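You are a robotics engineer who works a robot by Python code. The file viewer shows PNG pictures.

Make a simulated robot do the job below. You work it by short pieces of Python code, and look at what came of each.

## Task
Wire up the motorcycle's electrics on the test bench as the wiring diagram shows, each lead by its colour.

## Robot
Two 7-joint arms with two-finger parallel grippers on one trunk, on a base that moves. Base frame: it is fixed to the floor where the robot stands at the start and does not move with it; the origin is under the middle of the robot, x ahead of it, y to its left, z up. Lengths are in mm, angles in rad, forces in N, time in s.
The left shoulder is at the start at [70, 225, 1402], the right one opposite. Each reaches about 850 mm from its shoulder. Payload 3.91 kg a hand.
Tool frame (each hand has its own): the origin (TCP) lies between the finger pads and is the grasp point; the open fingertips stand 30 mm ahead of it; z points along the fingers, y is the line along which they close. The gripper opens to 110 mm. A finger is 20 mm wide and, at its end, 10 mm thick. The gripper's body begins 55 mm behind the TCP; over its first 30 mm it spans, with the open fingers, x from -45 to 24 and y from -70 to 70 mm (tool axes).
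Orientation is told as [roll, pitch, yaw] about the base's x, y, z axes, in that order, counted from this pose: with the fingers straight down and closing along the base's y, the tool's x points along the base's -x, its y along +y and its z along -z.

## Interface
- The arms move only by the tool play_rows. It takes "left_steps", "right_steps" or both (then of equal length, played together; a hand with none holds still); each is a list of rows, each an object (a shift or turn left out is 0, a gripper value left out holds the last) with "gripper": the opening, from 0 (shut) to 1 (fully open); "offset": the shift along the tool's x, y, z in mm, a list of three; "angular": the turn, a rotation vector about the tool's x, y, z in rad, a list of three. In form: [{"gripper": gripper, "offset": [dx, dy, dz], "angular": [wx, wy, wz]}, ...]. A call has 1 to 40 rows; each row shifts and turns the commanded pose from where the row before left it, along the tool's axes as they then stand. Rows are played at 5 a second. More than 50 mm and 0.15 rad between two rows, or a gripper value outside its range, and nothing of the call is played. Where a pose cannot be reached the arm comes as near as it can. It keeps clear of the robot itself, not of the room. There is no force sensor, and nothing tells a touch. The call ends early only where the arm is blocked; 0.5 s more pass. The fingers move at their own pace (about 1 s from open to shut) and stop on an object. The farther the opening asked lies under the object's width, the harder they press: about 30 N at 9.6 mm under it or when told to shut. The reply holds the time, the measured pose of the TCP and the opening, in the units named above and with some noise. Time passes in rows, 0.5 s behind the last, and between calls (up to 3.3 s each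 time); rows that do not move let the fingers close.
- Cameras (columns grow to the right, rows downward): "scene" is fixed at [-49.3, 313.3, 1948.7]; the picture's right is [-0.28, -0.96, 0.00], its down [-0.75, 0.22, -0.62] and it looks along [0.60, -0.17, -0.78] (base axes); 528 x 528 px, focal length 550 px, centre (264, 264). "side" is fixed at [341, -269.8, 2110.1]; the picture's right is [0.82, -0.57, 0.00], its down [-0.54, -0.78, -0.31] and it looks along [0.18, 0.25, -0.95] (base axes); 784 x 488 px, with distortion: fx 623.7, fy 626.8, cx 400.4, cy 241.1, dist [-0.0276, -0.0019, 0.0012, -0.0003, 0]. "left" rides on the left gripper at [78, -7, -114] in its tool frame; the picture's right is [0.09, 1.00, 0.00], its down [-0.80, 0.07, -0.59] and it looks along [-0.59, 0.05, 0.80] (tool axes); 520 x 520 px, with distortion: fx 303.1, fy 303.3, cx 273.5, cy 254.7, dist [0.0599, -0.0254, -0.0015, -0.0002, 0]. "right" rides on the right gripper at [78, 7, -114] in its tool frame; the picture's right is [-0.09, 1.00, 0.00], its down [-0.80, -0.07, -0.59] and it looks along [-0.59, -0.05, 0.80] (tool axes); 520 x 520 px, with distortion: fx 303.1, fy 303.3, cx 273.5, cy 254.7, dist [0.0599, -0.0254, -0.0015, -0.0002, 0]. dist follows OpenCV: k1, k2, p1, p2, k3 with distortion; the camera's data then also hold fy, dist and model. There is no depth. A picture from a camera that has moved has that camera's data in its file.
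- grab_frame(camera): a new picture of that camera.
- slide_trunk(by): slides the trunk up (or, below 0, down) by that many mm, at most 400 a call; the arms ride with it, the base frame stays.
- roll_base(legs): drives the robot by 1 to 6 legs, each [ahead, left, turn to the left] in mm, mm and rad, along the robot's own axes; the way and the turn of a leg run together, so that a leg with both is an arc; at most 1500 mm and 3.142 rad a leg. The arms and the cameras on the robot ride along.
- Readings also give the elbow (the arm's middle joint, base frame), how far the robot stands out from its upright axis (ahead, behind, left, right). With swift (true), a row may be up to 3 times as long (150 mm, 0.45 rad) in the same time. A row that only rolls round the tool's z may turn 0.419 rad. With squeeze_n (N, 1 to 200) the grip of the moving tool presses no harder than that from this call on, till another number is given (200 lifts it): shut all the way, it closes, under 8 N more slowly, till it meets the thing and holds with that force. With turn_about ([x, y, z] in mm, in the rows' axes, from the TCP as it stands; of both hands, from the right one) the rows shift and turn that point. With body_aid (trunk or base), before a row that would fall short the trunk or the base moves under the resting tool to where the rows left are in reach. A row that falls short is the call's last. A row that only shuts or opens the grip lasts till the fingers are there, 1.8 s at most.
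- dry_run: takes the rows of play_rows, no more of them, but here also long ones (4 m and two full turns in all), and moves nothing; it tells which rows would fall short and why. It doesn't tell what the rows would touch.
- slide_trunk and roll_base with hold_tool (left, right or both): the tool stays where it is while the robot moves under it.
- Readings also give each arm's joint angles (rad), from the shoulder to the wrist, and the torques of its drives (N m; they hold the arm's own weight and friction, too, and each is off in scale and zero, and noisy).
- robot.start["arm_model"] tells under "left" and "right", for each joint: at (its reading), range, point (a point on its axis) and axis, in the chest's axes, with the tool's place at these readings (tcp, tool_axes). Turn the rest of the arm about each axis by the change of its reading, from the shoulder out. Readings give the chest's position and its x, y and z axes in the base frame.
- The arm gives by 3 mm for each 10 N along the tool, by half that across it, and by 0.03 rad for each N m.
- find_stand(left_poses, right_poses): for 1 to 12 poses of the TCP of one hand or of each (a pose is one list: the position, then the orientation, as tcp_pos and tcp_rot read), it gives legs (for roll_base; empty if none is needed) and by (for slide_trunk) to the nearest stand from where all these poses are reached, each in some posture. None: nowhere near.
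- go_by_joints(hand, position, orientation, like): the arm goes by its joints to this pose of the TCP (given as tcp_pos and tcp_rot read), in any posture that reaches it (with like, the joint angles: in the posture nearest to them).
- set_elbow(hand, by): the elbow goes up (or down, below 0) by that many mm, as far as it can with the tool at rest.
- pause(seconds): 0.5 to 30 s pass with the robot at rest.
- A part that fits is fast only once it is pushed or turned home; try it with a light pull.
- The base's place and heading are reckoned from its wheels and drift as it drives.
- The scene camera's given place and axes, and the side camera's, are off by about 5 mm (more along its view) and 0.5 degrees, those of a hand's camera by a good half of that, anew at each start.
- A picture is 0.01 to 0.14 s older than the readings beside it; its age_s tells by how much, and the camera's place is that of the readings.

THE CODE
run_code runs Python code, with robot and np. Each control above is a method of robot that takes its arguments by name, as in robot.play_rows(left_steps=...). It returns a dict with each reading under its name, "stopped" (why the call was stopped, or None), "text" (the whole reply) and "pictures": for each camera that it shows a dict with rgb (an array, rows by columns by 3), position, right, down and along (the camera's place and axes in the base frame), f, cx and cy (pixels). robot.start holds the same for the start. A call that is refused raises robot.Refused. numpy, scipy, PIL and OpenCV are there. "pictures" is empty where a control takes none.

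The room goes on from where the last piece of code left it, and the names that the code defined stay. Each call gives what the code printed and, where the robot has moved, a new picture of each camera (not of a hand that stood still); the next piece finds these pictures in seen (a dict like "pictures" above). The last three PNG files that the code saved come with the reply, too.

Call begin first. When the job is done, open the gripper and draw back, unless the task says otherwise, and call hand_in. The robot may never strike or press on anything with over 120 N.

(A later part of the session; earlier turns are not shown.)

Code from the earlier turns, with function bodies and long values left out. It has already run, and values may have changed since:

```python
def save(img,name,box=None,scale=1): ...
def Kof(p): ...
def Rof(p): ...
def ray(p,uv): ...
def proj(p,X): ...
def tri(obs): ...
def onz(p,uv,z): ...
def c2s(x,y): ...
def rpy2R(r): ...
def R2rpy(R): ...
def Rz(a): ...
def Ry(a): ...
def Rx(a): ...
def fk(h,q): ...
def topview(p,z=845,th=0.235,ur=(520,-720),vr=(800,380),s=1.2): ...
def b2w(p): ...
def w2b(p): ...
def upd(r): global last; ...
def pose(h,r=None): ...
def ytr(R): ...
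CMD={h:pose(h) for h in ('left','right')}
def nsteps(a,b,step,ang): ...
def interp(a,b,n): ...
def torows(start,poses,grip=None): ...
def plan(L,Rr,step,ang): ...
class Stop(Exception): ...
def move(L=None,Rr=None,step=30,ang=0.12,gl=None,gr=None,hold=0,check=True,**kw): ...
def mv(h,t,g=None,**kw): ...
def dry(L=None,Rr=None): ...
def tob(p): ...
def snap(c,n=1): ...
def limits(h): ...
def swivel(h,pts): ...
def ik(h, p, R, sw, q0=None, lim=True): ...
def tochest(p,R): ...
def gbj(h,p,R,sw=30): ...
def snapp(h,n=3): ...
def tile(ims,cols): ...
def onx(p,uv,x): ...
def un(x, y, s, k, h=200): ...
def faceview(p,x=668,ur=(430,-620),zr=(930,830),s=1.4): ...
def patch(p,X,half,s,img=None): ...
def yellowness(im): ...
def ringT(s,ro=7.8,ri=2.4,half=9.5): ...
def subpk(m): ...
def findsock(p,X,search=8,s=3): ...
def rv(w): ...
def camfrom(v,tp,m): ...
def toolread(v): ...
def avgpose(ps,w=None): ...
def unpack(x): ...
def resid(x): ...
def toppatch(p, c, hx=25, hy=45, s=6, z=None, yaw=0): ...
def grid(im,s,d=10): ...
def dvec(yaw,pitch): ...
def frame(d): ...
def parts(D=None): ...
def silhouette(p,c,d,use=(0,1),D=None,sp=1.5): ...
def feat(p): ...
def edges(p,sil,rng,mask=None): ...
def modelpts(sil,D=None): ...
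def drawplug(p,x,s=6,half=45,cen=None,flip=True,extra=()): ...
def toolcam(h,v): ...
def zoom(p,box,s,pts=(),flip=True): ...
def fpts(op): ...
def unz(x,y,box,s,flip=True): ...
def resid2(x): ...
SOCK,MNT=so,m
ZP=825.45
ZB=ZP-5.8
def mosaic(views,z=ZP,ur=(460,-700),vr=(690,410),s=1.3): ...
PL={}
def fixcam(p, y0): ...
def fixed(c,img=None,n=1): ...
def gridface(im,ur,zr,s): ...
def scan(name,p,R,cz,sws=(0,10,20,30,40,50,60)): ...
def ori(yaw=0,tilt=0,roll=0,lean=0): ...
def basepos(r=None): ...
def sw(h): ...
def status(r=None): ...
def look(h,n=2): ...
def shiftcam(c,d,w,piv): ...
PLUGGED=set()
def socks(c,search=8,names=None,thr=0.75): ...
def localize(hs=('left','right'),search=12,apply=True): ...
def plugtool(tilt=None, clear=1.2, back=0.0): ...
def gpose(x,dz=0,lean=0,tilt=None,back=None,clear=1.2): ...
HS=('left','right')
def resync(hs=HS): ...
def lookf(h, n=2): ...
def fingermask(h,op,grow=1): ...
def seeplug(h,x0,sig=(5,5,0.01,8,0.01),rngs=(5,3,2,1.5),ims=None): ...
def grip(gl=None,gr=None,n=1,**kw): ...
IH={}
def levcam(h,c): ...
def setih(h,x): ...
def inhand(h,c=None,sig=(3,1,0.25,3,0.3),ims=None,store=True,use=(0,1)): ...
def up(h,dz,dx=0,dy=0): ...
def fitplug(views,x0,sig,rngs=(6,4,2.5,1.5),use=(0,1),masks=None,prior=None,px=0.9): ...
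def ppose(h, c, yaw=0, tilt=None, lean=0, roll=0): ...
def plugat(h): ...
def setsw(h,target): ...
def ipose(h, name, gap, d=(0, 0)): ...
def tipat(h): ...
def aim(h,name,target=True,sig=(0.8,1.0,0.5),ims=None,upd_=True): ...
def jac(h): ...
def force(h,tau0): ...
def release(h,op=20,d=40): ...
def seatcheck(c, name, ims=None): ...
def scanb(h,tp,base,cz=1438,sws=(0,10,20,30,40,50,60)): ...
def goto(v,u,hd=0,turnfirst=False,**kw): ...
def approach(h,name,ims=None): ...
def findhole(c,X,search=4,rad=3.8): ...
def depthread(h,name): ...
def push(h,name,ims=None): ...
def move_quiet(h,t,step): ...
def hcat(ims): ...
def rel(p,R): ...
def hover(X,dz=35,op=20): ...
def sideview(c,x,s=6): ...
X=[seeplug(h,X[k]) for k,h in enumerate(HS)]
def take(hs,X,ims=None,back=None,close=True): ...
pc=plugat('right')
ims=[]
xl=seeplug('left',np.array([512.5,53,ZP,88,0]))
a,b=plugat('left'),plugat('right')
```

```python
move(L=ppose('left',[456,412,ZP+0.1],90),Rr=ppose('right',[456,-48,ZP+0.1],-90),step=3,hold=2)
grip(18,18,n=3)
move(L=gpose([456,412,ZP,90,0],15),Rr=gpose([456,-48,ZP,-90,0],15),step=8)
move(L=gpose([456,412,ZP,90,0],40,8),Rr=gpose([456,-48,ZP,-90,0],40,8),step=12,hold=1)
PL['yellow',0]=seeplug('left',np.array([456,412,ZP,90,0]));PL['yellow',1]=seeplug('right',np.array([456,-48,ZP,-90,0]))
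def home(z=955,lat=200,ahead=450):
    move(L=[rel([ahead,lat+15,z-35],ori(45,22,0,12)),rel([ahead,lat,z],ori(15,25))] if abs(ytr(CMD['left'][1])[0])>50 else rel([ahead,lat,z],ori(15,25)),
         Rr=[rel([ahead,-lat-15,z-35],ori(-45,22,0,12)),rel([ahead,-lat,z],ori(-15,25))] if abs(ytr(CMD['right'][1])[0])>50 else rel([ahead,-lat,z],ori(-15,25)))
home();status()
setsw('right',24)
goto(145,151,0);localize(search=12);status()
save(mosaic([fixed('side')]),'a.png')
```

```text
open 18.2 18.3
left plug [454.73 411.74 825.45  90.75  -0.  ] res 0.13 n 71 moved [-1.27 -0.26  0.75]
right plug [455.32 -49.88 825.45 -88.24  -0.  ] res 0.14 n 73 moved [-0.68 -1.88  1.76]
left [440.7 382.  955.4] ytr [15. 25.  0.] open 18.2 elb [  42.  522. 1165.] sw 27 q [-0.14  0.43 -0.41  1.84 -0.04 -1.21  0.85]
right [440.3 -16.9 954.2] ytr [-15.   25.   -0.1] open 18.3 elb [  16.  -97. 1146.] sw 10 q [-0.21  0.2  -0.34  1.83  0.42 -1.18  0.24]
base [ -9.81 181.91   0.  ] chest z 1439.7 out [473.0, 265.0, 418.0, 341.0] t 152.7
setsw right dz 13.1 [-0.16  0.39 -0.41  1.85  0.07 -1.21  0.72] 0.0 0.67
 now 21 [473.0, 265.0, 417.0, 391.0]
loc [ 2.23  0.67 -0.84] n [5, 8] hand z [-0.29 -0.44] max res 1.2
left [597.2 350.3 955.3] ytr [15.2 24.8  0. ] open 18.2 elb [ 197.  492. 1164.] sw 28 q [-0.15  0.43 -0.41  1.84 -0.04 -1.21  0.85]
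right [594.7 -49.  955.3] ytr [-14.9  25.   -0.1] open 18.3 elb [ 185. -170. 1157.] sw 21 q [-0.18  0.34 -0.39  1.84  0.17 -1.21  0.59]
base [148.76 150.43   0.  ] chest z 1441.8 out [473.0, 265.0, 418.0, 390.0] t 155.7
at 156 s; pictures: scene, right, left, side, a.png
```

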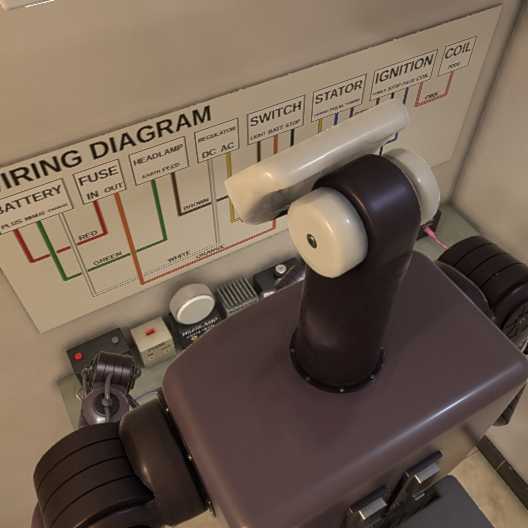

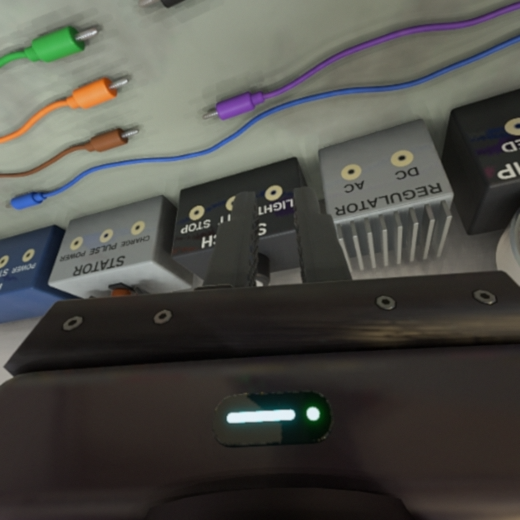

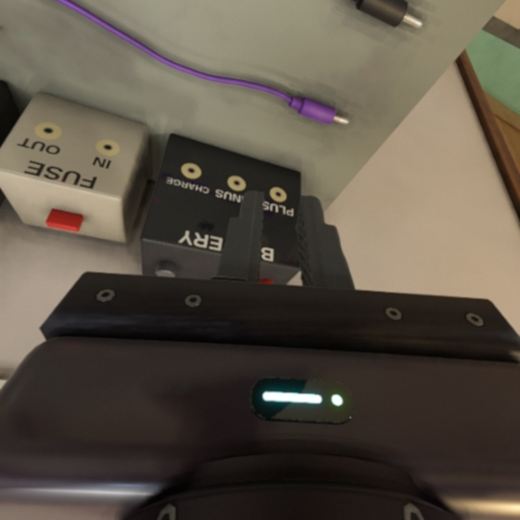

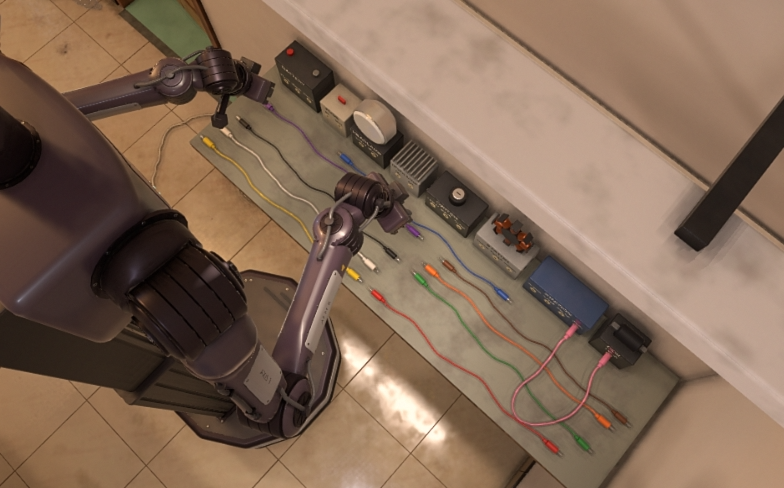

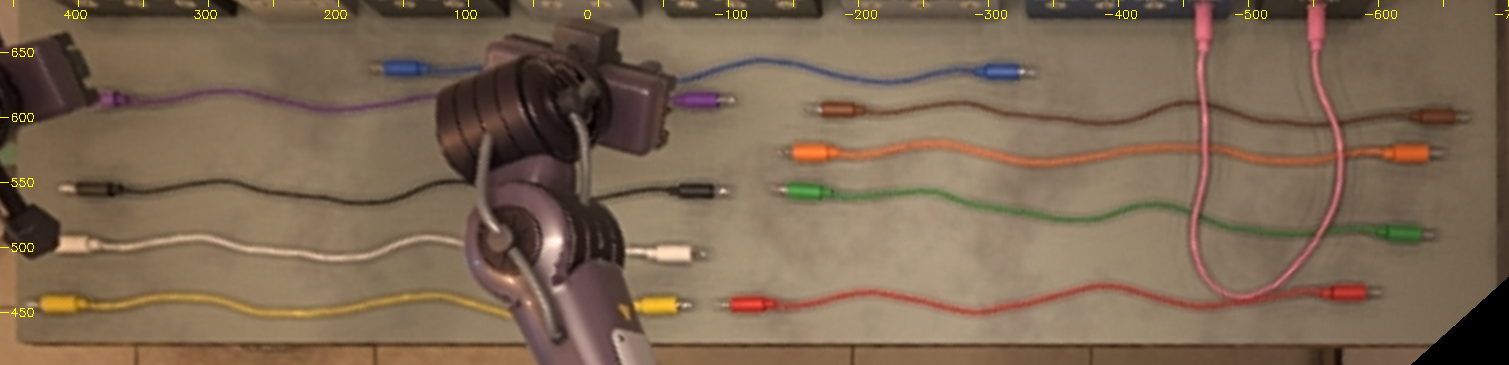

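```python
def lowpt(tp,op,w=9):
    p,R=tp;P_=np.array([[a,sg*(op/2+b),30] for a in (-9.5,9.5) for sg in (-1,1) for b in (0.9,0.9+w)])
    return (p+P_@R.T)[:,2].min()
def leanpose(x,lean,op,dz=0,tilt=None,clear=1.2):
    tp=gpose(x,0,lean,tilt=tilt);up_=ZB+clear-lowpt(tp,op)
    axis=Ry(-np.radians(lean))@np.array([0,0,1.])
    return (tp[0]+axis*(up_+dz)/axis[2],tp[1])
def bodyfront(tp):
    p,R=tp;P_=np.array([[a,b,z] for a in (-25,24) for b in (-58,58) for z in (-55,-100)]+[[-45,b,z] for b in (-20,20) for z in (-55,-100)])
    W=p+P_@R.T;i=W[:,0].argsort()[::-1][:2];return W[i].round()
X=[PL['purple',0].copy(),np.array([614,-79,ZP,-90,0])]
for k in (0,1): print(bodyfront(leanpose(X[k],9,18)))
wp=[[(np.array([570,X[k][1]-(1-2*k)*12,915.]),ori((1-2*k)*45,22,0,12)),leanpose(X[k],10,18,25)] for k in (0,1)]
move(L=wp[0],Rr=wp[1],gl=18,gr=18,hold=2);status()
X=[seeplug(h,X[k]) for k,h in enumerate(HS)]
save(np.hstack([sideview(look(h),X[k]) for k,h in enumerate(HS)]),'a.png')
```

```text
[[660. 331. 907.]
 [657. 377. 923.]]
[[660. -28. 907.]
 [657. -74. 923.]]
left [604.5 370.8 880.4] ytr [89.9 20.  -9.9] open 18.2 elb [ 261.  418. 1148.] sw 16 q [ 0.08  0.18 -0.56  1.36  0.77 -1.29  1.41]
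right [603.8 -66.3 879.6] ytr [-90.1  19.8   9.9] open 18.3 elb [ 261.  -86. 1144.] sw 6 q [ 0.07  0.06 -0.48  1.31  0.97 -1.2   1.14]
base [148.66 150.46   0.  ] chest z 1441.9 out [503.0, 265.0, 343.0, 303.0] t 158.9
left plug [616.63 382.8  825.45  90.08  -0.  ] res 0.10 n 69 moved [ 2.47  1.32 -0.13]
right plug [615.38 -79.76 825.45 -90.08  -0.  ] res 0.09 n 73 moved [ 1.38 -0.76 -0.08]
at 159 s; pictures: scene, right, left, side, a.png
```

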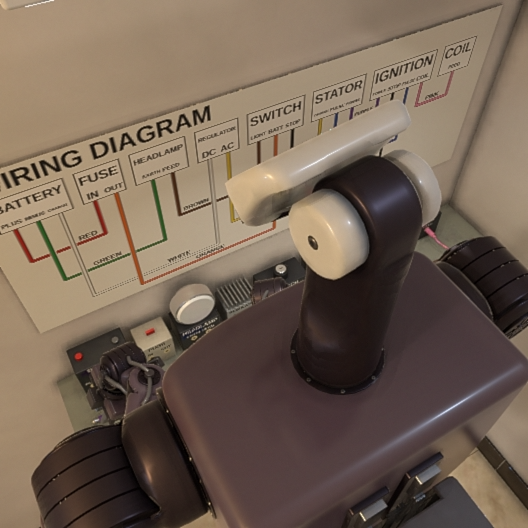

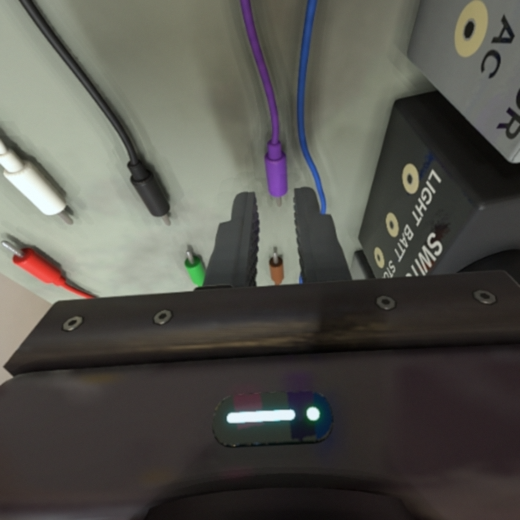

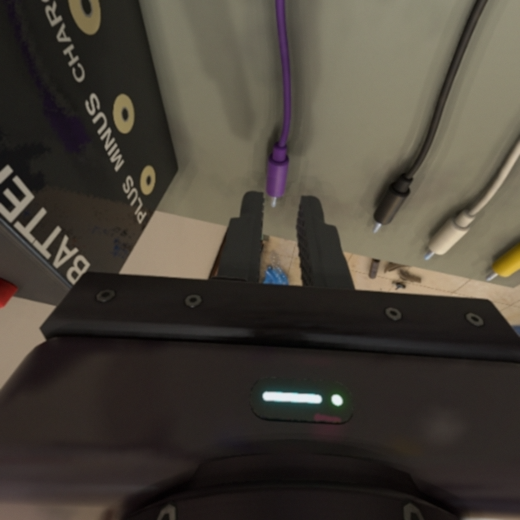

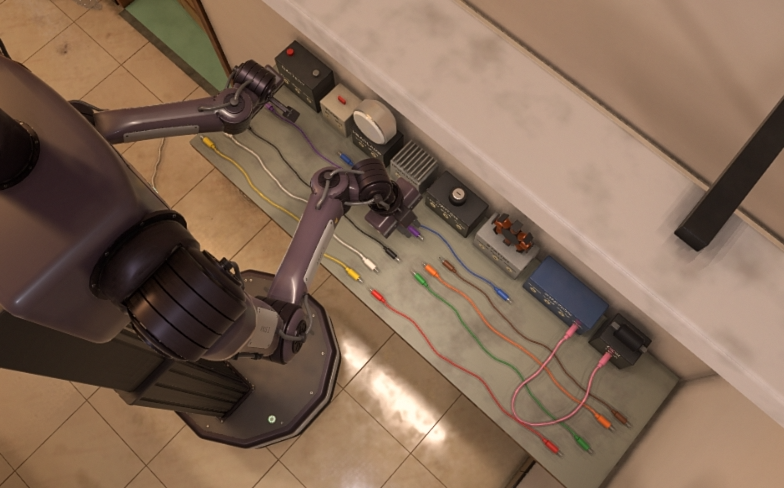

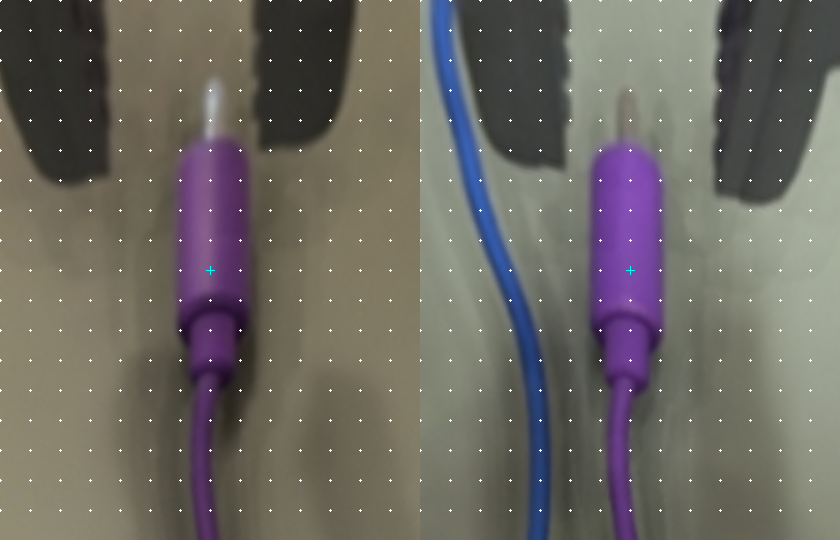

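```python
def pullin(X,lean,dist,op=18,tilt=10):
    hs=list(X.keys())
    def mm(f,**kw): move(L=f('left') if 'left' in hs else None,Rr=f('right') if 'right' in hs else None,**kw)
    P0={h:leanpose(X[h],lean,op,0,tilt) for h in hs}
    for h in hs: print(h,'front',bodyfront(P0[h]).tolist())
    mm(lambda h:leanpose(X[h],lean,op,13,tilt),step=8,hold=1)
    for h in hs: X[h]=seeplug(h,X[h],rngs=(4,2.5,1.5))
    P0={h:leanpose(X[h],lean,op,0,tilt) for h in hs}
    mm(lambda h:P0[h],step=4,hold=1)
    g=op/2+0.9-5.8
    mm(lambda h:(P0[h][0]+[-dist-g,0,0],P0[h][1]),step=4,hold=1)
    Y={h:X[h]+[-dist,0,0,0,0] for h in hs}
    mm(lambda h:[(P0[h][0]+[-dist,0,0],P0[h][1]),leanpose(Y[h],lean,op,25,tilt)],step=6,hold=1)
    return Y
Y=pullin({'left':X[0],'right':X[1]},6,27)
move(L=gpose(Y['left'],25,5),Rr=gpose(Y['right'],25,5),hold=1)
Y={h:seeplug(h,Y[h],rngs=(7,5,3,2,1.5)) for h in HS};status()
save(np.hstack([sideview(look(h),Y[h]) for h in HS]),'a.png')
```

```text
left front [[666.0, 342.0, 910.0], [665.0, 390.0, 918.0]]
right front [[665.0, -39.0, 910.0], [664.0, -87.0, 918.0]]
left plug [614.93 382.56 825.45  90.38  -0.  ] res 0.15 n 74 moved [-1.7  -0.24  0.3 ]
right plug [614.85 -79.87 825.45 -89.84  -0.  ] res 0.16 n 78 moved [-0.53 -0.11  0.24]
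left plug [588.77 380.34 825.45  96.15  -0.  ] res 0.23 n 71 moved [ 0.84 -2.23  5.77]
right plug [ 588.05  -75.34  825.45 -102.34   -0.  ] res 0.21 n 79 moved [  0.2    4.54 -12.5 ]
left [586. 373. 876.] ytr [90.7 20.1 -4.9] open 18.2 elb [ 260.  423. 1146.] sw 18 q [ 0.08  0.2  -0.59  1.36  0.78 -1.39  1.41]
right [584.2 -71.8 878.4] ytr [-90.1  19.7   5. ] open 18.3 elb [ 258. -103. 1144.] sw 11 q [ 0.07  0.12 -0.54  1.33  0.98 -1.33  1.16]
base [148.66 150.46   0.  ] chest z 1441.1 out [489.0, 265.0, 350.0, 324.0] t 165.9
at 166 s; pictures: scene, right, left, side, a.png
```

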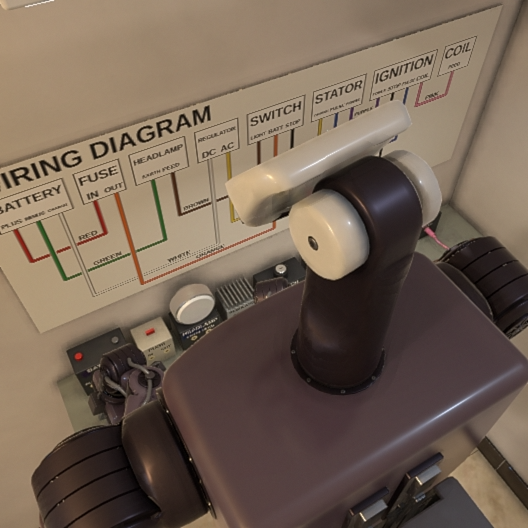

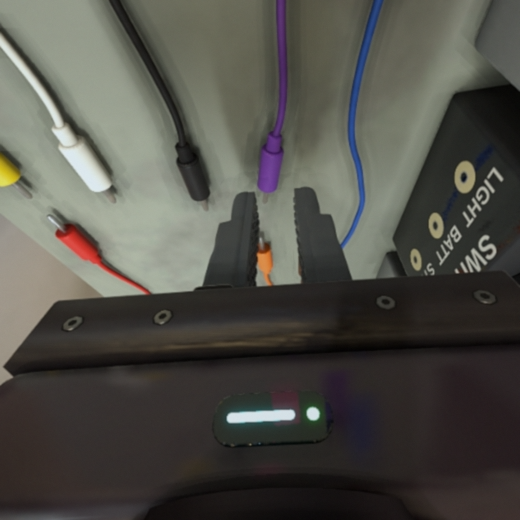

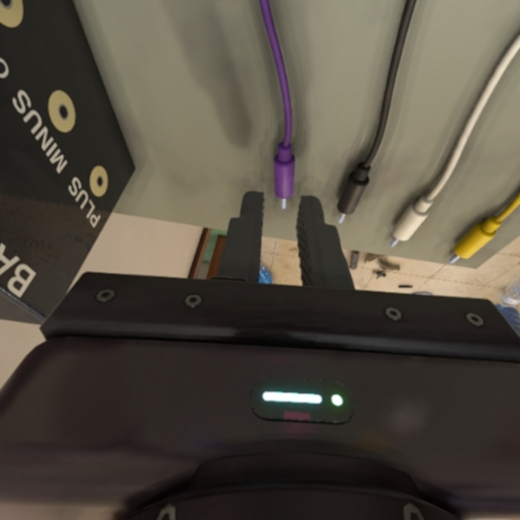

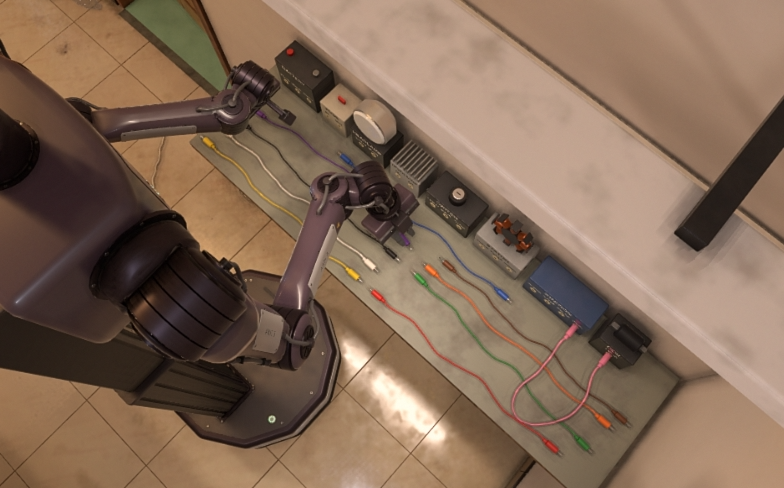

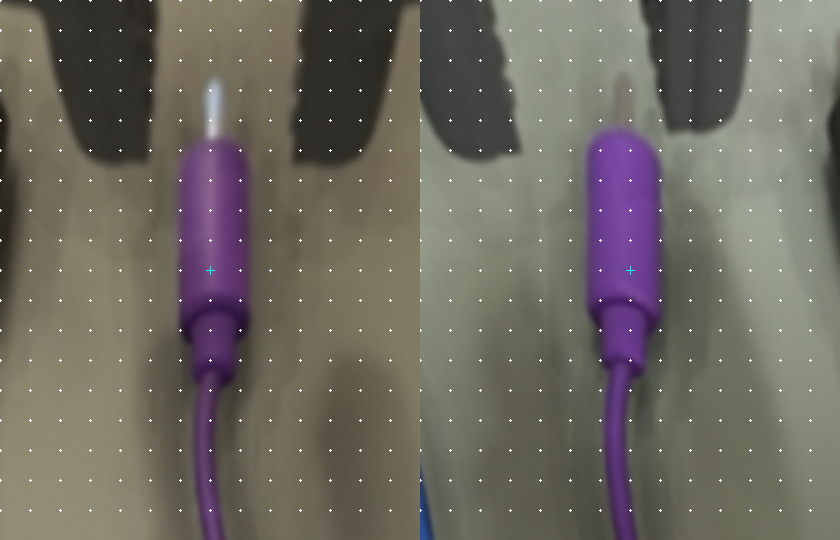

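```python
dry(L=gpose(Y['left'],8),Rr=gpose(Y['right'],8))
ims=[];X=take(HS,Y,ims)
def lift(z=945,half=175,ahead=None):
    a,b=plugat('left'),plugat('right');yl,yr=ytr(CMD['left'][1])[0],ytr(CMD['right'][1])[0]
    m=(a+b)/2;v=m[0] if ahead is None else basepos()[0]+ahead
    move(L=ppose('left',a+[0,-2,10],yl),Rr=ppose('right',b+[0,2,10],yr),step=5)
    move(L=ppose('left',a+[0,-7,45],min(yl,88),lean=10),Rr=ppose('right',b+[0,7,45],max(yr,-88),lean=10),step=15)
    move(L=[ppose('left',[v,m[1]+198,935],45,lean=12),ppose('left',[v,m[1]+half,z],15,tilt=25)],
         Rr=[ppose('right',[v,m[1]-198,935],-45,lean=12),ppose('right',[v,m[1]-half,z],-15,tilt=25)],step=20,ang=0.1,hold=1)
lift();status()
for h in HS: inhand(h,sig=(1,0.5,0.2,0.4,0.2),ims=ims)
save(hcat(ims),'a.png')
```

```text
every row is in reach
left plug [588.74 380.56 825.45  96.4   -0.  ] res 0.25 n 68 moved [-0.03  0.22  0.25]
right plug [ 587.65  -76.64  825.45 -102.25   -0.  ] res 0.15 n 72 moved [-0.41 -1.31  0.1 ]
left plug [587.6  381.52 825.45  96.25  -0.  ] res 0.20 n 67 moved [-1.14  0.96 -0.15]
  corner above bench 1.6 IH [ 10.8    0.53 -27.22  -0.18   0.  ]
right plug [ 587.34  -76.7   825.45 -102.29   -0.  ] res 0.20 n 74 moved [-0.31 -0.06 -0.04]
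  corner above bench 1.2 IH [ 10.02  -0.15 -26.81  -0.03  -0.  ]
open 10.5 10.2
left inhand [ 11.49   0.33 -27.24   0.15  -0.01] res 0.36 n 67 chg [ 0.69  0.33 -0.02  0.15 -0.02]
right inhand [ 10.45  -0.31 -26.91  -0.7   -0.05] res 0.53 n 74 chg [ 0.44 -0.31 -0.1  -0.7  -0.05]
left [573.9 321.7 970.7] ytr [15.3 25.  -0.3] open 10.5 elb [ 197.  499. 1169.] sw 27 q [-0.15  0.47 -0.55  1.93  0.15 -1.26  0.8 ]
right [573.9 -18.6 971.2] ytr [-15.3  25.   -0.1] open 10.3 elb [ 189. -179. 1160.] sw 22 q [-0.16  0.4  -0.57  1.92  0.4  -1.27  0.55]
base [148.68 150.55   0.  ] chest z 1442.0 out [449.0, 265.0, 426.0, 406.0] t 176.0
left inhand [ 10.9    0.39 -27.27   0.3   -0.  ] res 0.64 n 67 chg [-0.59  0.06 -0.03  0.15  0.01]
right inhand [ 10.29  -0.24 -26.93  -0.75  -0.05] res 0.38 n 74 chg [-0.16  0.07 -0.02 -0.05  0.  ]
at 176 s; pictures: scene, right, left, side, a.png
```

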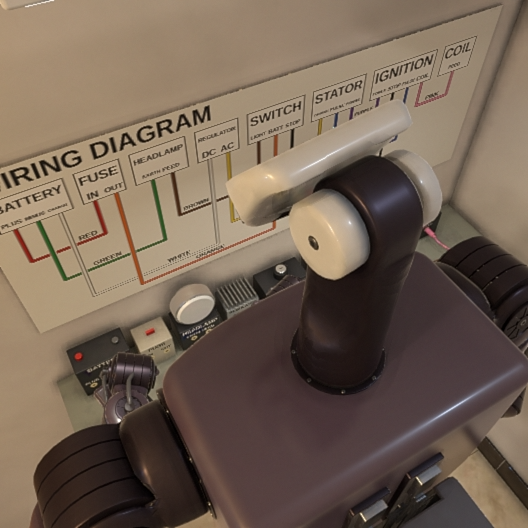

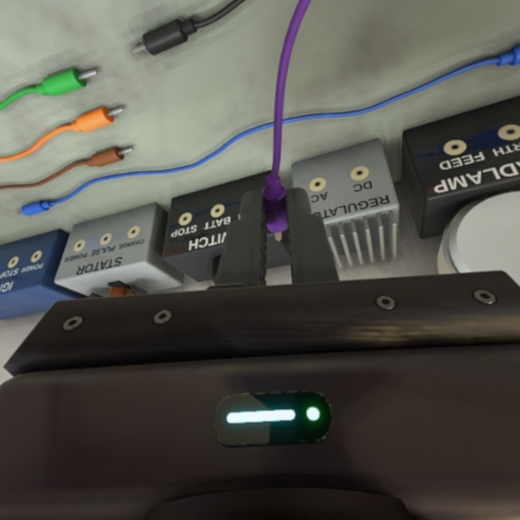

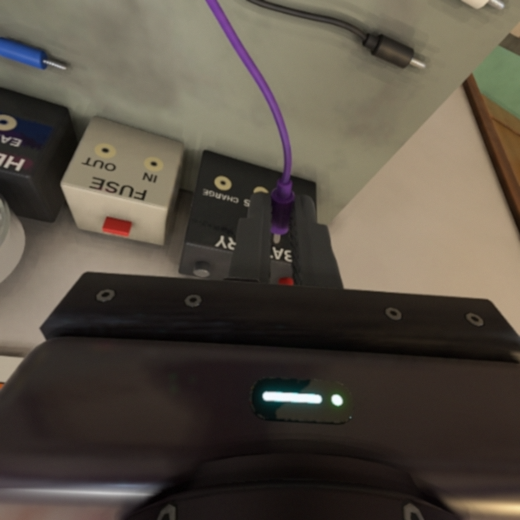

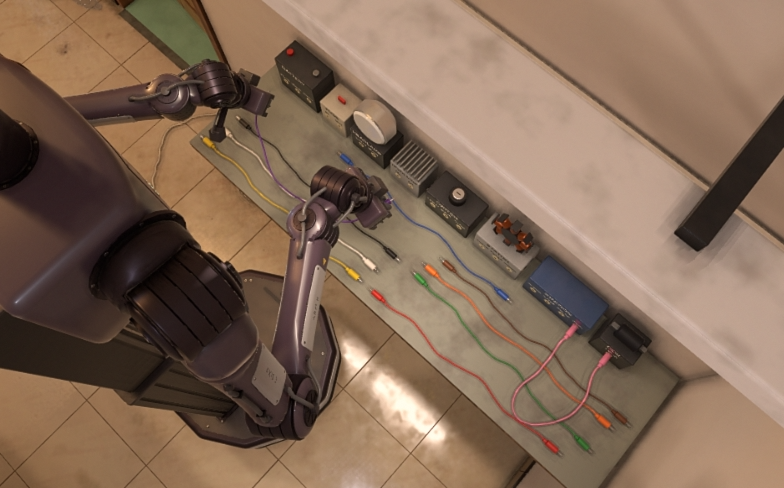

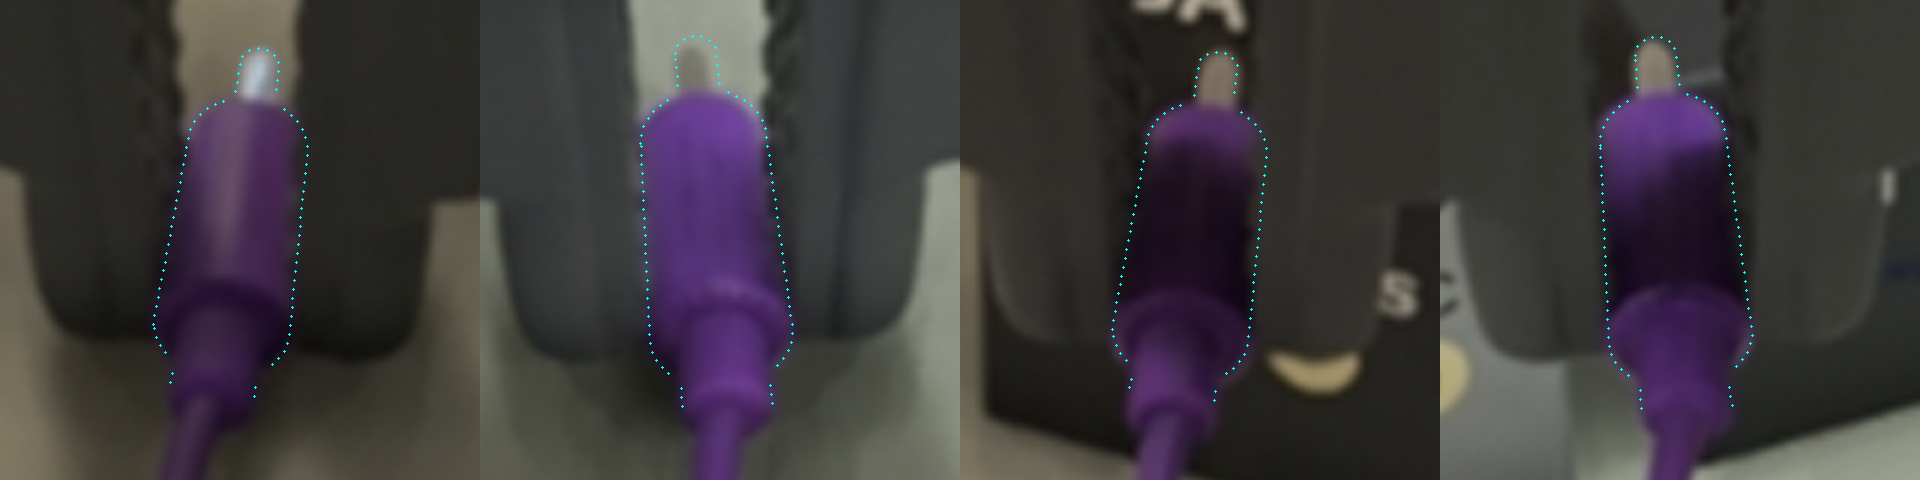

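```python
setsw('right',16)
goto(130,-222,0);localize(search=14);status()
def approach(h,name,ims=None):
    IH[h][3]=0
    inhand(h,sig=(1,0.5,0.2,0.25,0.2))
    aim(h,name,sig=(1.2,1.5,0.7),ims=ims)
    mv(h,ipose(h,name,10),step=5,hold=2);aim(h,name)
    mv(h,ipose(h,name,7),step=3,hold=2);aim(h,name,sig=(.5,.8,.4))
    mv(h,ipose(h,name,3),step=3,hold=2);aim(h,name,target=False,sig=(.4,.5,.3),ims=ims)
h='right';name='IG_POWER'
move(L=[ppose('left',[580,-40,940],10,tilt=24),ppose('left',[590,-35,930],5,tilt=22)],Rr=[ppose('right',[610,-355,905],0,tilt=21),ipose(h,name,20)],step=15,hold=2);status()
ims=[];approach(h,name,ims);save(hcat(ims),'a.png')
```

```text
setsw right dz -7.2 [-0.18  0.31 -0.55  1.9   0.59 -1.25  0.31] 0.0 0.61
 now 19 [450.0, 265.0, 425.0, 394.0]
loc [-2.44  1.9  -5.52] n [9, 3] hand z [-0.43  1.03] max res 1.7
left [552.9 -49.1 971.5] ytr [15.2 25.1 -0.3] open 10.5 elb [ 174.  128. 1170.] sw 27 q [-0.15  0.46 -0.54  1.93  0.15 -1.26  0.8 ]
right [ 552.6 -389.9  970.1] ytr [-15.4  25.2  -0.3] open 10.3 elb [ 164. -544. 1157.] sw 19 q [-0.17  0.36 -0.56  1.91  0.49 -1.26  0.43]
base [ 126.9  -226.16    0.  ] chest z 1441.6 out [450.0, 265.0, 427.0, 393.0] t 179.6
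left [578.  -38.5 955.1] ytr [ 5.1 22.1 -0.1] open 10.6 elb [ 169.   84. 1153.] sw 18 q [-0.17  0.29 -0.28  1.83 -0.16 -1.22  0.63]
right [ 620.9 -352.3  884.5] ytr [ 0.7 20.2  0.4] open 10.3 elb [ 220. -466. 1144.] sw 6 q [ 0.01  0.07 -0.35  1.42  0.09 -1.07  0.27]
base [ 126.92 -226.48    0.  ] chest z 1439.9 out [516.0, 265.0, 373.0, 304.0] t 182.6
right inhand [ 10.62  -0.08 -26.97  -0.13  -0.07] res 0.43 n 73 chg [ 0.34  0.16 -0.04 -0.13 -0.01]
right IG_POWER corr [1.17 0.1  1.52] read [ 0.96 -1.19  1.83] n 5 hole 0.99 maxres 2.2 tip-sock [-18.43   0.67   1.56]
right IG_POWER corr [ 0.22  0.83 -0.47] read [ 1.03 -0.2   0.25] n 4 hole 0.98 maxres 1.3 tip-sock [-9.85  0.84 -0.57]
right IG_POWER corr [ 0.04 -0.01  0.03] read [-0.57 -1.72  0.16] n 4 hole 0.99 maxres 1.3 tip-sock [-7.01  0.   -0.04]
right IG_POWER corr [ 0.15 -0.51  0.27] read [-0.32 -0.53  0.69] n 3 hole None maxres 1.0 tip-sock [-2.84 -0.63  0.28]
at 185 s; pictures: scene, right, left, side, a.png
```

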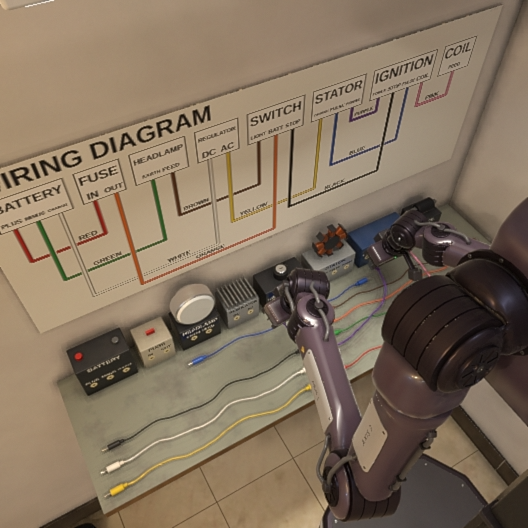

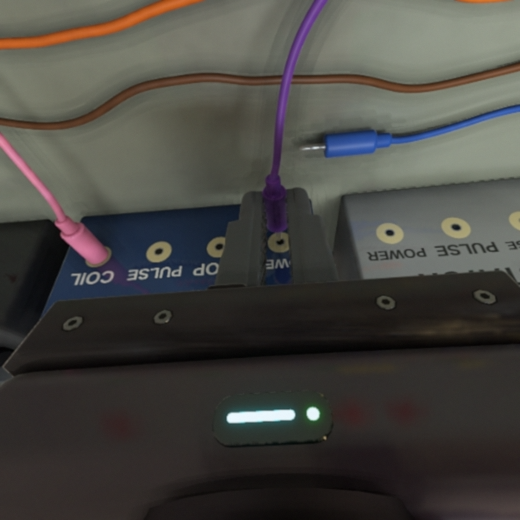

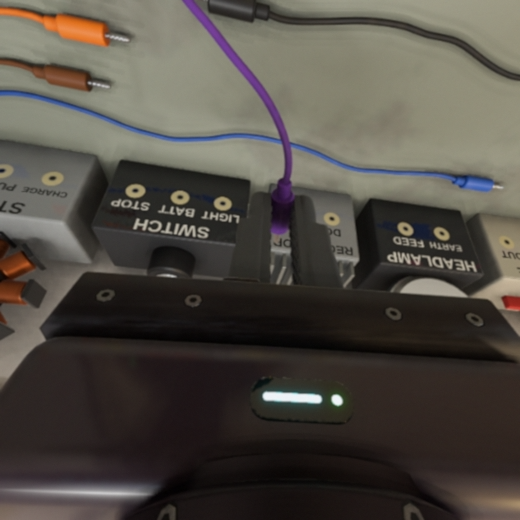

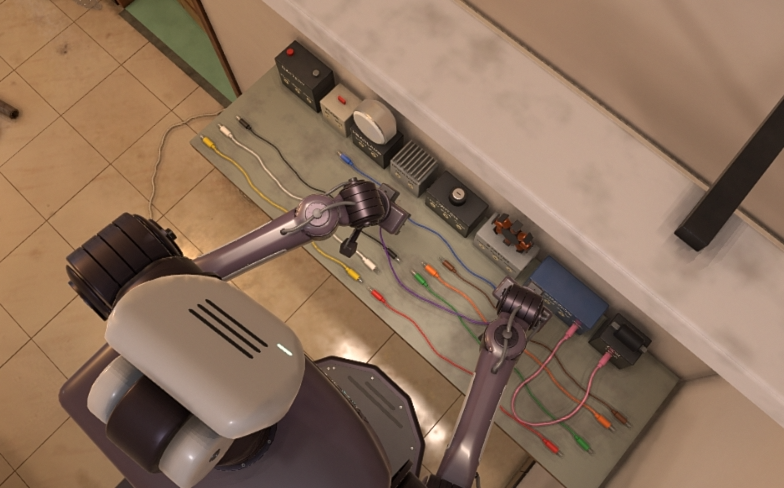

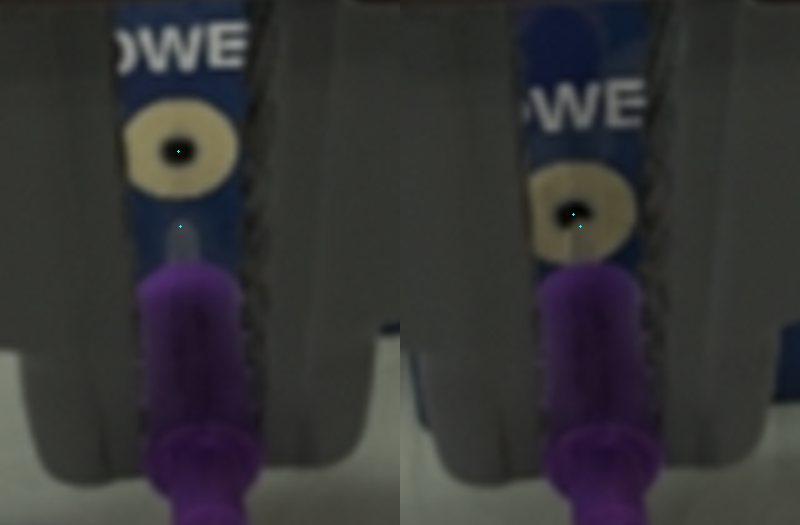

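```python
def finish(h,name,ims):
    ok=push(h,name,ims)
    if not ok: save(hcat(ims),'a.png');raise Stop()
    release(h,19,45);PLUGGED.add(name);seatcheck(look(h,3),name,ims)
ims=[];finish('right','IG_POWER',ims)
move(Rr=[([590,-380,965],ori(0,22)),([465,-450,975],ori(0,27))],step=25);status()
h='left';name='ST_POWER'
dry(L=[ppose(h,[605,-270,915],0,tilt=21),ipose(h,name,20),ipose(h,name,-25)])
save(hcat(ims),'a.png')
```

```text
gap -0.5 depth -0.6 side [-1.1  0.6] F [-1.3 -0.6  1.9] slip 0.1
 gap -6.0 depth 5.1 side [-0.6  1.2] F [ 7.   0.7 -4.9] slip -0.0
 gap -13.0 depth 8.5 side [-1.2 -0.1] F [10.5  0.9 -4.9] slip -0.2
 gap -19.0 depth 13.4 side [-0.9  0.9] F [15.3  2.3 -7.5] slip -0.7
 gap -21.0 depth 13.3 side [-0.7  0.2] F [17.9  1.3 -7.4] slip -0.6
 gap -14.2 depth 13.9 side [-1.3  0.3] F [ 4.2  0.1 -2.8] slip -0.7
open 10.5 19.2
IG_POWER body gap 0.67 dy 0.10 [-0.21 -0.02] res 0.31 64 5
left [578.3 -38.  954.7] ytr [ 5.  22.1 -0.2] open 10.5 elb [ 169.   80. 1151.] sw 18 q [-0.17  0.29 -0.28  1.82 -0.16 -1.22  0.62]
right [ 464.4 -449.6  974.6] ytr [ 0.3 27.3 -0.3] open 19.2 elb [  23. -507. 1203.] sw 12 q [-0.7   0.2  -0.05  2.17 -0.04 -0.99  0.23]
base [ 126.92 -226.48    0.  ] chest z 1440.2 out [472.0, 265.0, 372.0, 340.0] t 196.5
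every row is in reach
at 196 s; pictures: scene, right, side, a.png
```

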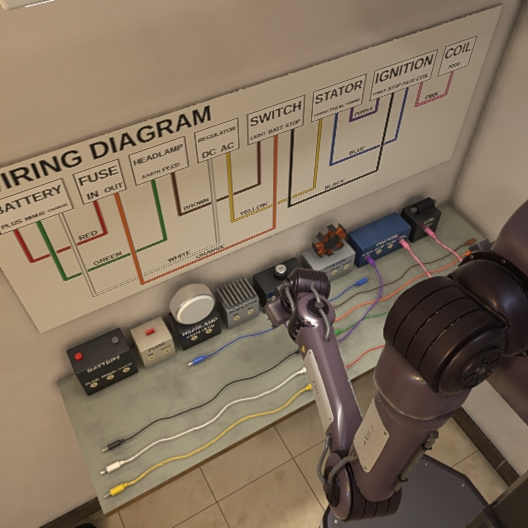

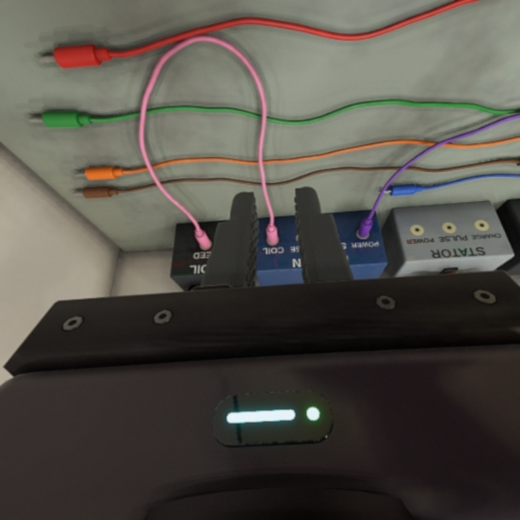

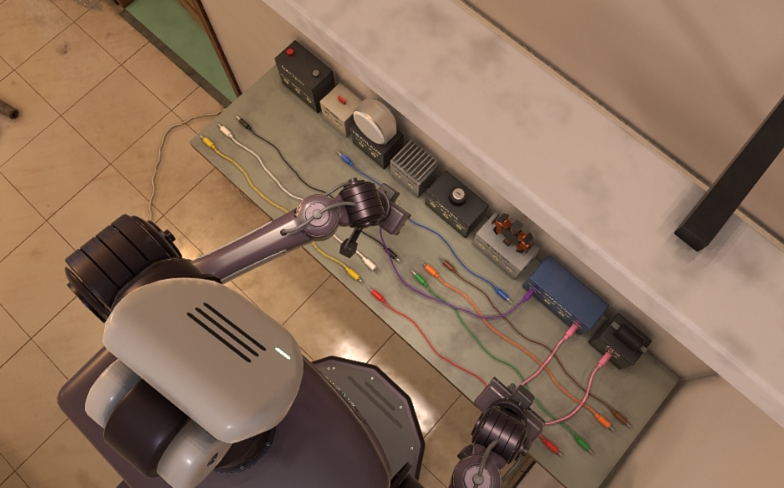

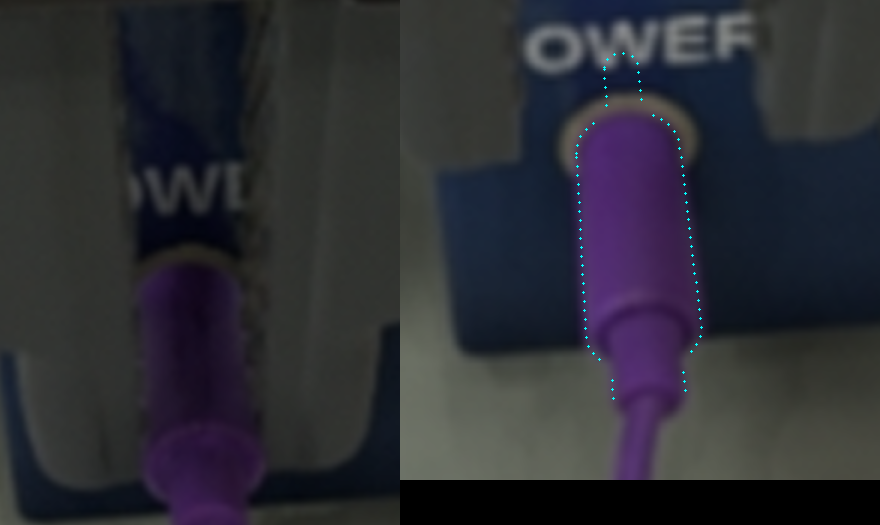

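```python
mv(h,[ppose(h,[590,-120,975],0,tilt=26),ppose(h,[600,-285,965],0,tilt=24),ppose(h,[620,-287,890],0,tilt=21),ipose(h,name,20)],step=18,hold=2);status()
ims=[];approach(h,name,ims)
t=tipat(h)-SOCK[name];assert np.abs(t[1:]).max()<1.2
finish(h,name,ims);save(hcat(ims),'a.png')
```

```text
left [ 620.  -289.3  881.8] ytr [-0.5 20.2 -0.2] open 10.5 elb [ 313.  -40. 1164.] sw 17 q [ 0.35 -0.08 -0.91  1.03  0.1  -1.09  0.81]
right [ 464.  -451.7  973.4] ytr [ 0.3 27.3 -0.2] open 19.2 elb [  24. -508. 1202.] sw 12 q [-0.7   0.2  -0.05  2.18 -0.04 -0.99  0.23]
base [ 126.92 -226.48    0.  ] chest z 1441.2 out [515.0, 265.0, 286.0, 342.0] t 202.7
left inhand [ 10.56   0.25 -27.3    0.09  -0.01] res 0.33 n 67 chg [-0.35 -0.14 -0.03  0.09 -0.  ]
left ST_POWER corr [ 0.78 -1.65 -0.3 ] read [-0.56 -0.97 -0.82] n 5 hole 0.99 maxres 1.9 tip-sock [-19.49  -2.21  -0.23]
left ST_POWER corr [0.7  0.14 0.25] read [0.6  0.05 0.16] n 5 hole 0.86 maxres 2.5 tip-sock [-9.43  0.16  0.07]
left ST_POWER corr [-0.3  -0.27 -0.45] read [-1.2   0.59 -0.46] n 5 hole 0.92 maxres 2.2 tip-sock [-7.31 -0.3  -0.46]
left ST_POWER corr [-0.32  0.32 -0.23] read [-1.55  1.14 -0.12] n 4 hole None maxres 0.8 tip-sock [-3.32  0.31 -0.24]
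 gap -0.5 depth 0.8 side [-0.5 -0.6] F [ 0.9 -1.7 -2. ] slip 0.1
 gap -6.0 depth 4.4 side [ 0.4 -1.5] F [ 5.4 -3.3 -0.2] slip 0.0
 gap -13.0 depth 8.7 side [ 0.2 -1.2] F [10.4 -4.9 -4. ] slip -0.1
 gap -19.0 depth 13.5 side [ 0.1 -0.7] F [14.5 -4.8 -4.5] slip -0.7
 gap -21.0 depth 12.9 side [ 0.  -1.1] F [18.2 -5.  -3.7] slip -0.6
 gap -14.2 depth 13.5 side [ 0.3 -0.4] F [ 6.5 -3.9 -1.3] slip -0.2
open 19.4 19.2
ST_POWER body gap 0.81 dy 0.10 [-0.3  -0.03] res 0.16 60 5
at 213 s; pictures: scene, left, side, a.png
```

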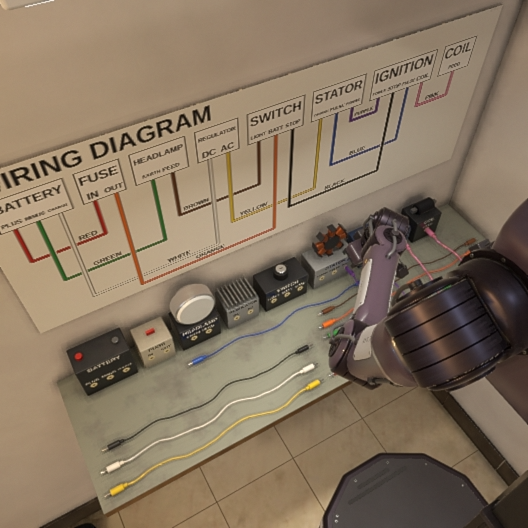

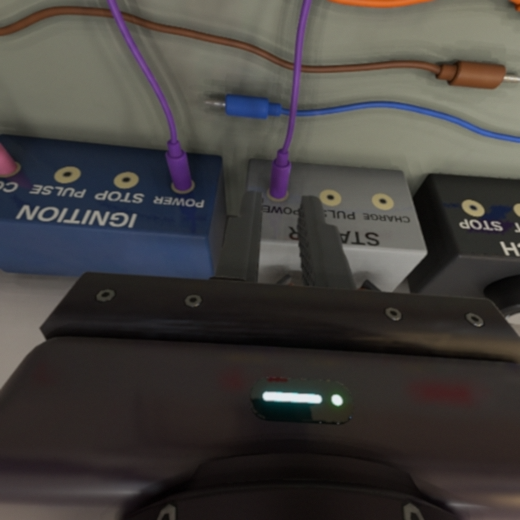

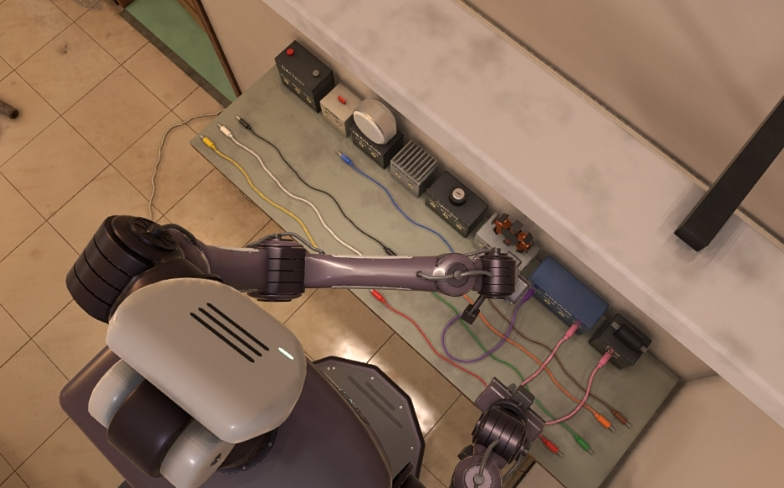

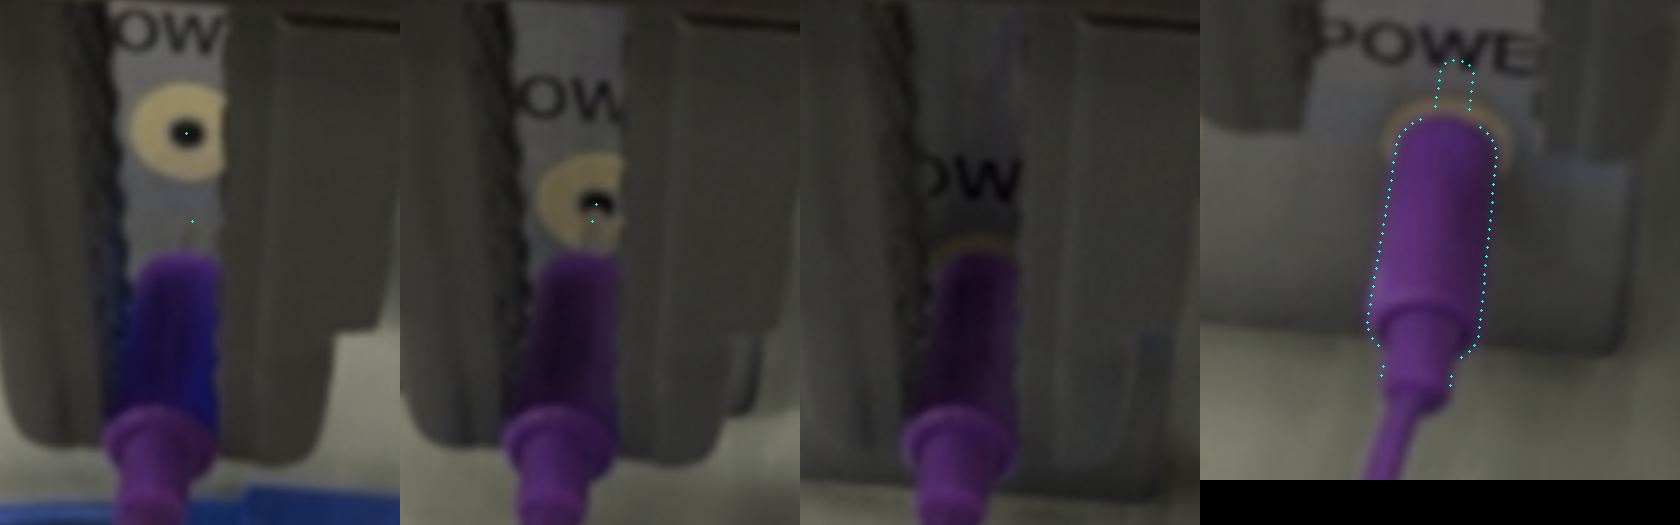

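```python
move(L=[([590,-270,960],ori(0,23)),rel([450,150,955],ori(15,25))],step=25)
home();
goto(150,90,0);localize(search=14);status()
xb=PL['blue',0].copy()
print(bodyfront(leanpose(xb,13,16,0,10)),bodyfront(leanpose(xb,13,16,25,10)))
move(L=[(np.array([585,150,915.]),ori(45,22,0,12)),leanpose(xb,15,16,25,12)],gl=16,hold=2);status()
xb=seeplug('left',xb)
save(mosaic([fixed('side')]),'a.png')
```

```text
loc [-2.32 -3.09 -4.37] n [5, 7] hand z [-0.32 -0.49] max res 1.5
left [597.7 289.9 956.7] ytr [15.4 25.3  0. ] open 19.4 elb [ 205.  447. 1169.] sw 29 q [-0.13  0.46 -0.45  1.84 -0.05 -1.2   0.91]
right [ 600.1 -111.   956.1] ytr [-14.5  25.1  -0.1] open 19.2 elb [ 171. -191. 1148.] sw 12 q [-0.21  0.21 -0.33  1.83  0.36 -1.18  0.29]
base [155.29  96.79   0.01] chest z 1442.2 out [474.0, 265.0, 424.0, 349.0] t 220.1
[[677. 110. 917.]
 [675. 158. 925.]] [[671. 110. 942.]
 [669. 158. 950.]]
left [624.7 143.  879.8] ytr [ 90.2  12.  -15.1] open 16.3 elb [ 294.  285. 1152.] sw 4 q [ 0.2  -0.06 -0.77  1.15  0.73 -1.21  1.66]
right [ 599.7 -109.6  956. ] ytr [-14.5  25.1  -0.1] open 19.2 elb [ 171. -191. 1148.] sw 12 q [-0.21  0.21 -0.33  1.83  0.36 -1.18  0.29]
base [155.27  97.1    0.01] chest z 1440.3 out [515.0, 265.0, 287.0, 348.0] t 222.9
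left plug [637.56 152.   825.45  89.7   -0.  ] res 0.13 n 71 moved [-0.73  1.57 -0.51]
at 223 s; pictures: scene, right, left, side, a.png
```

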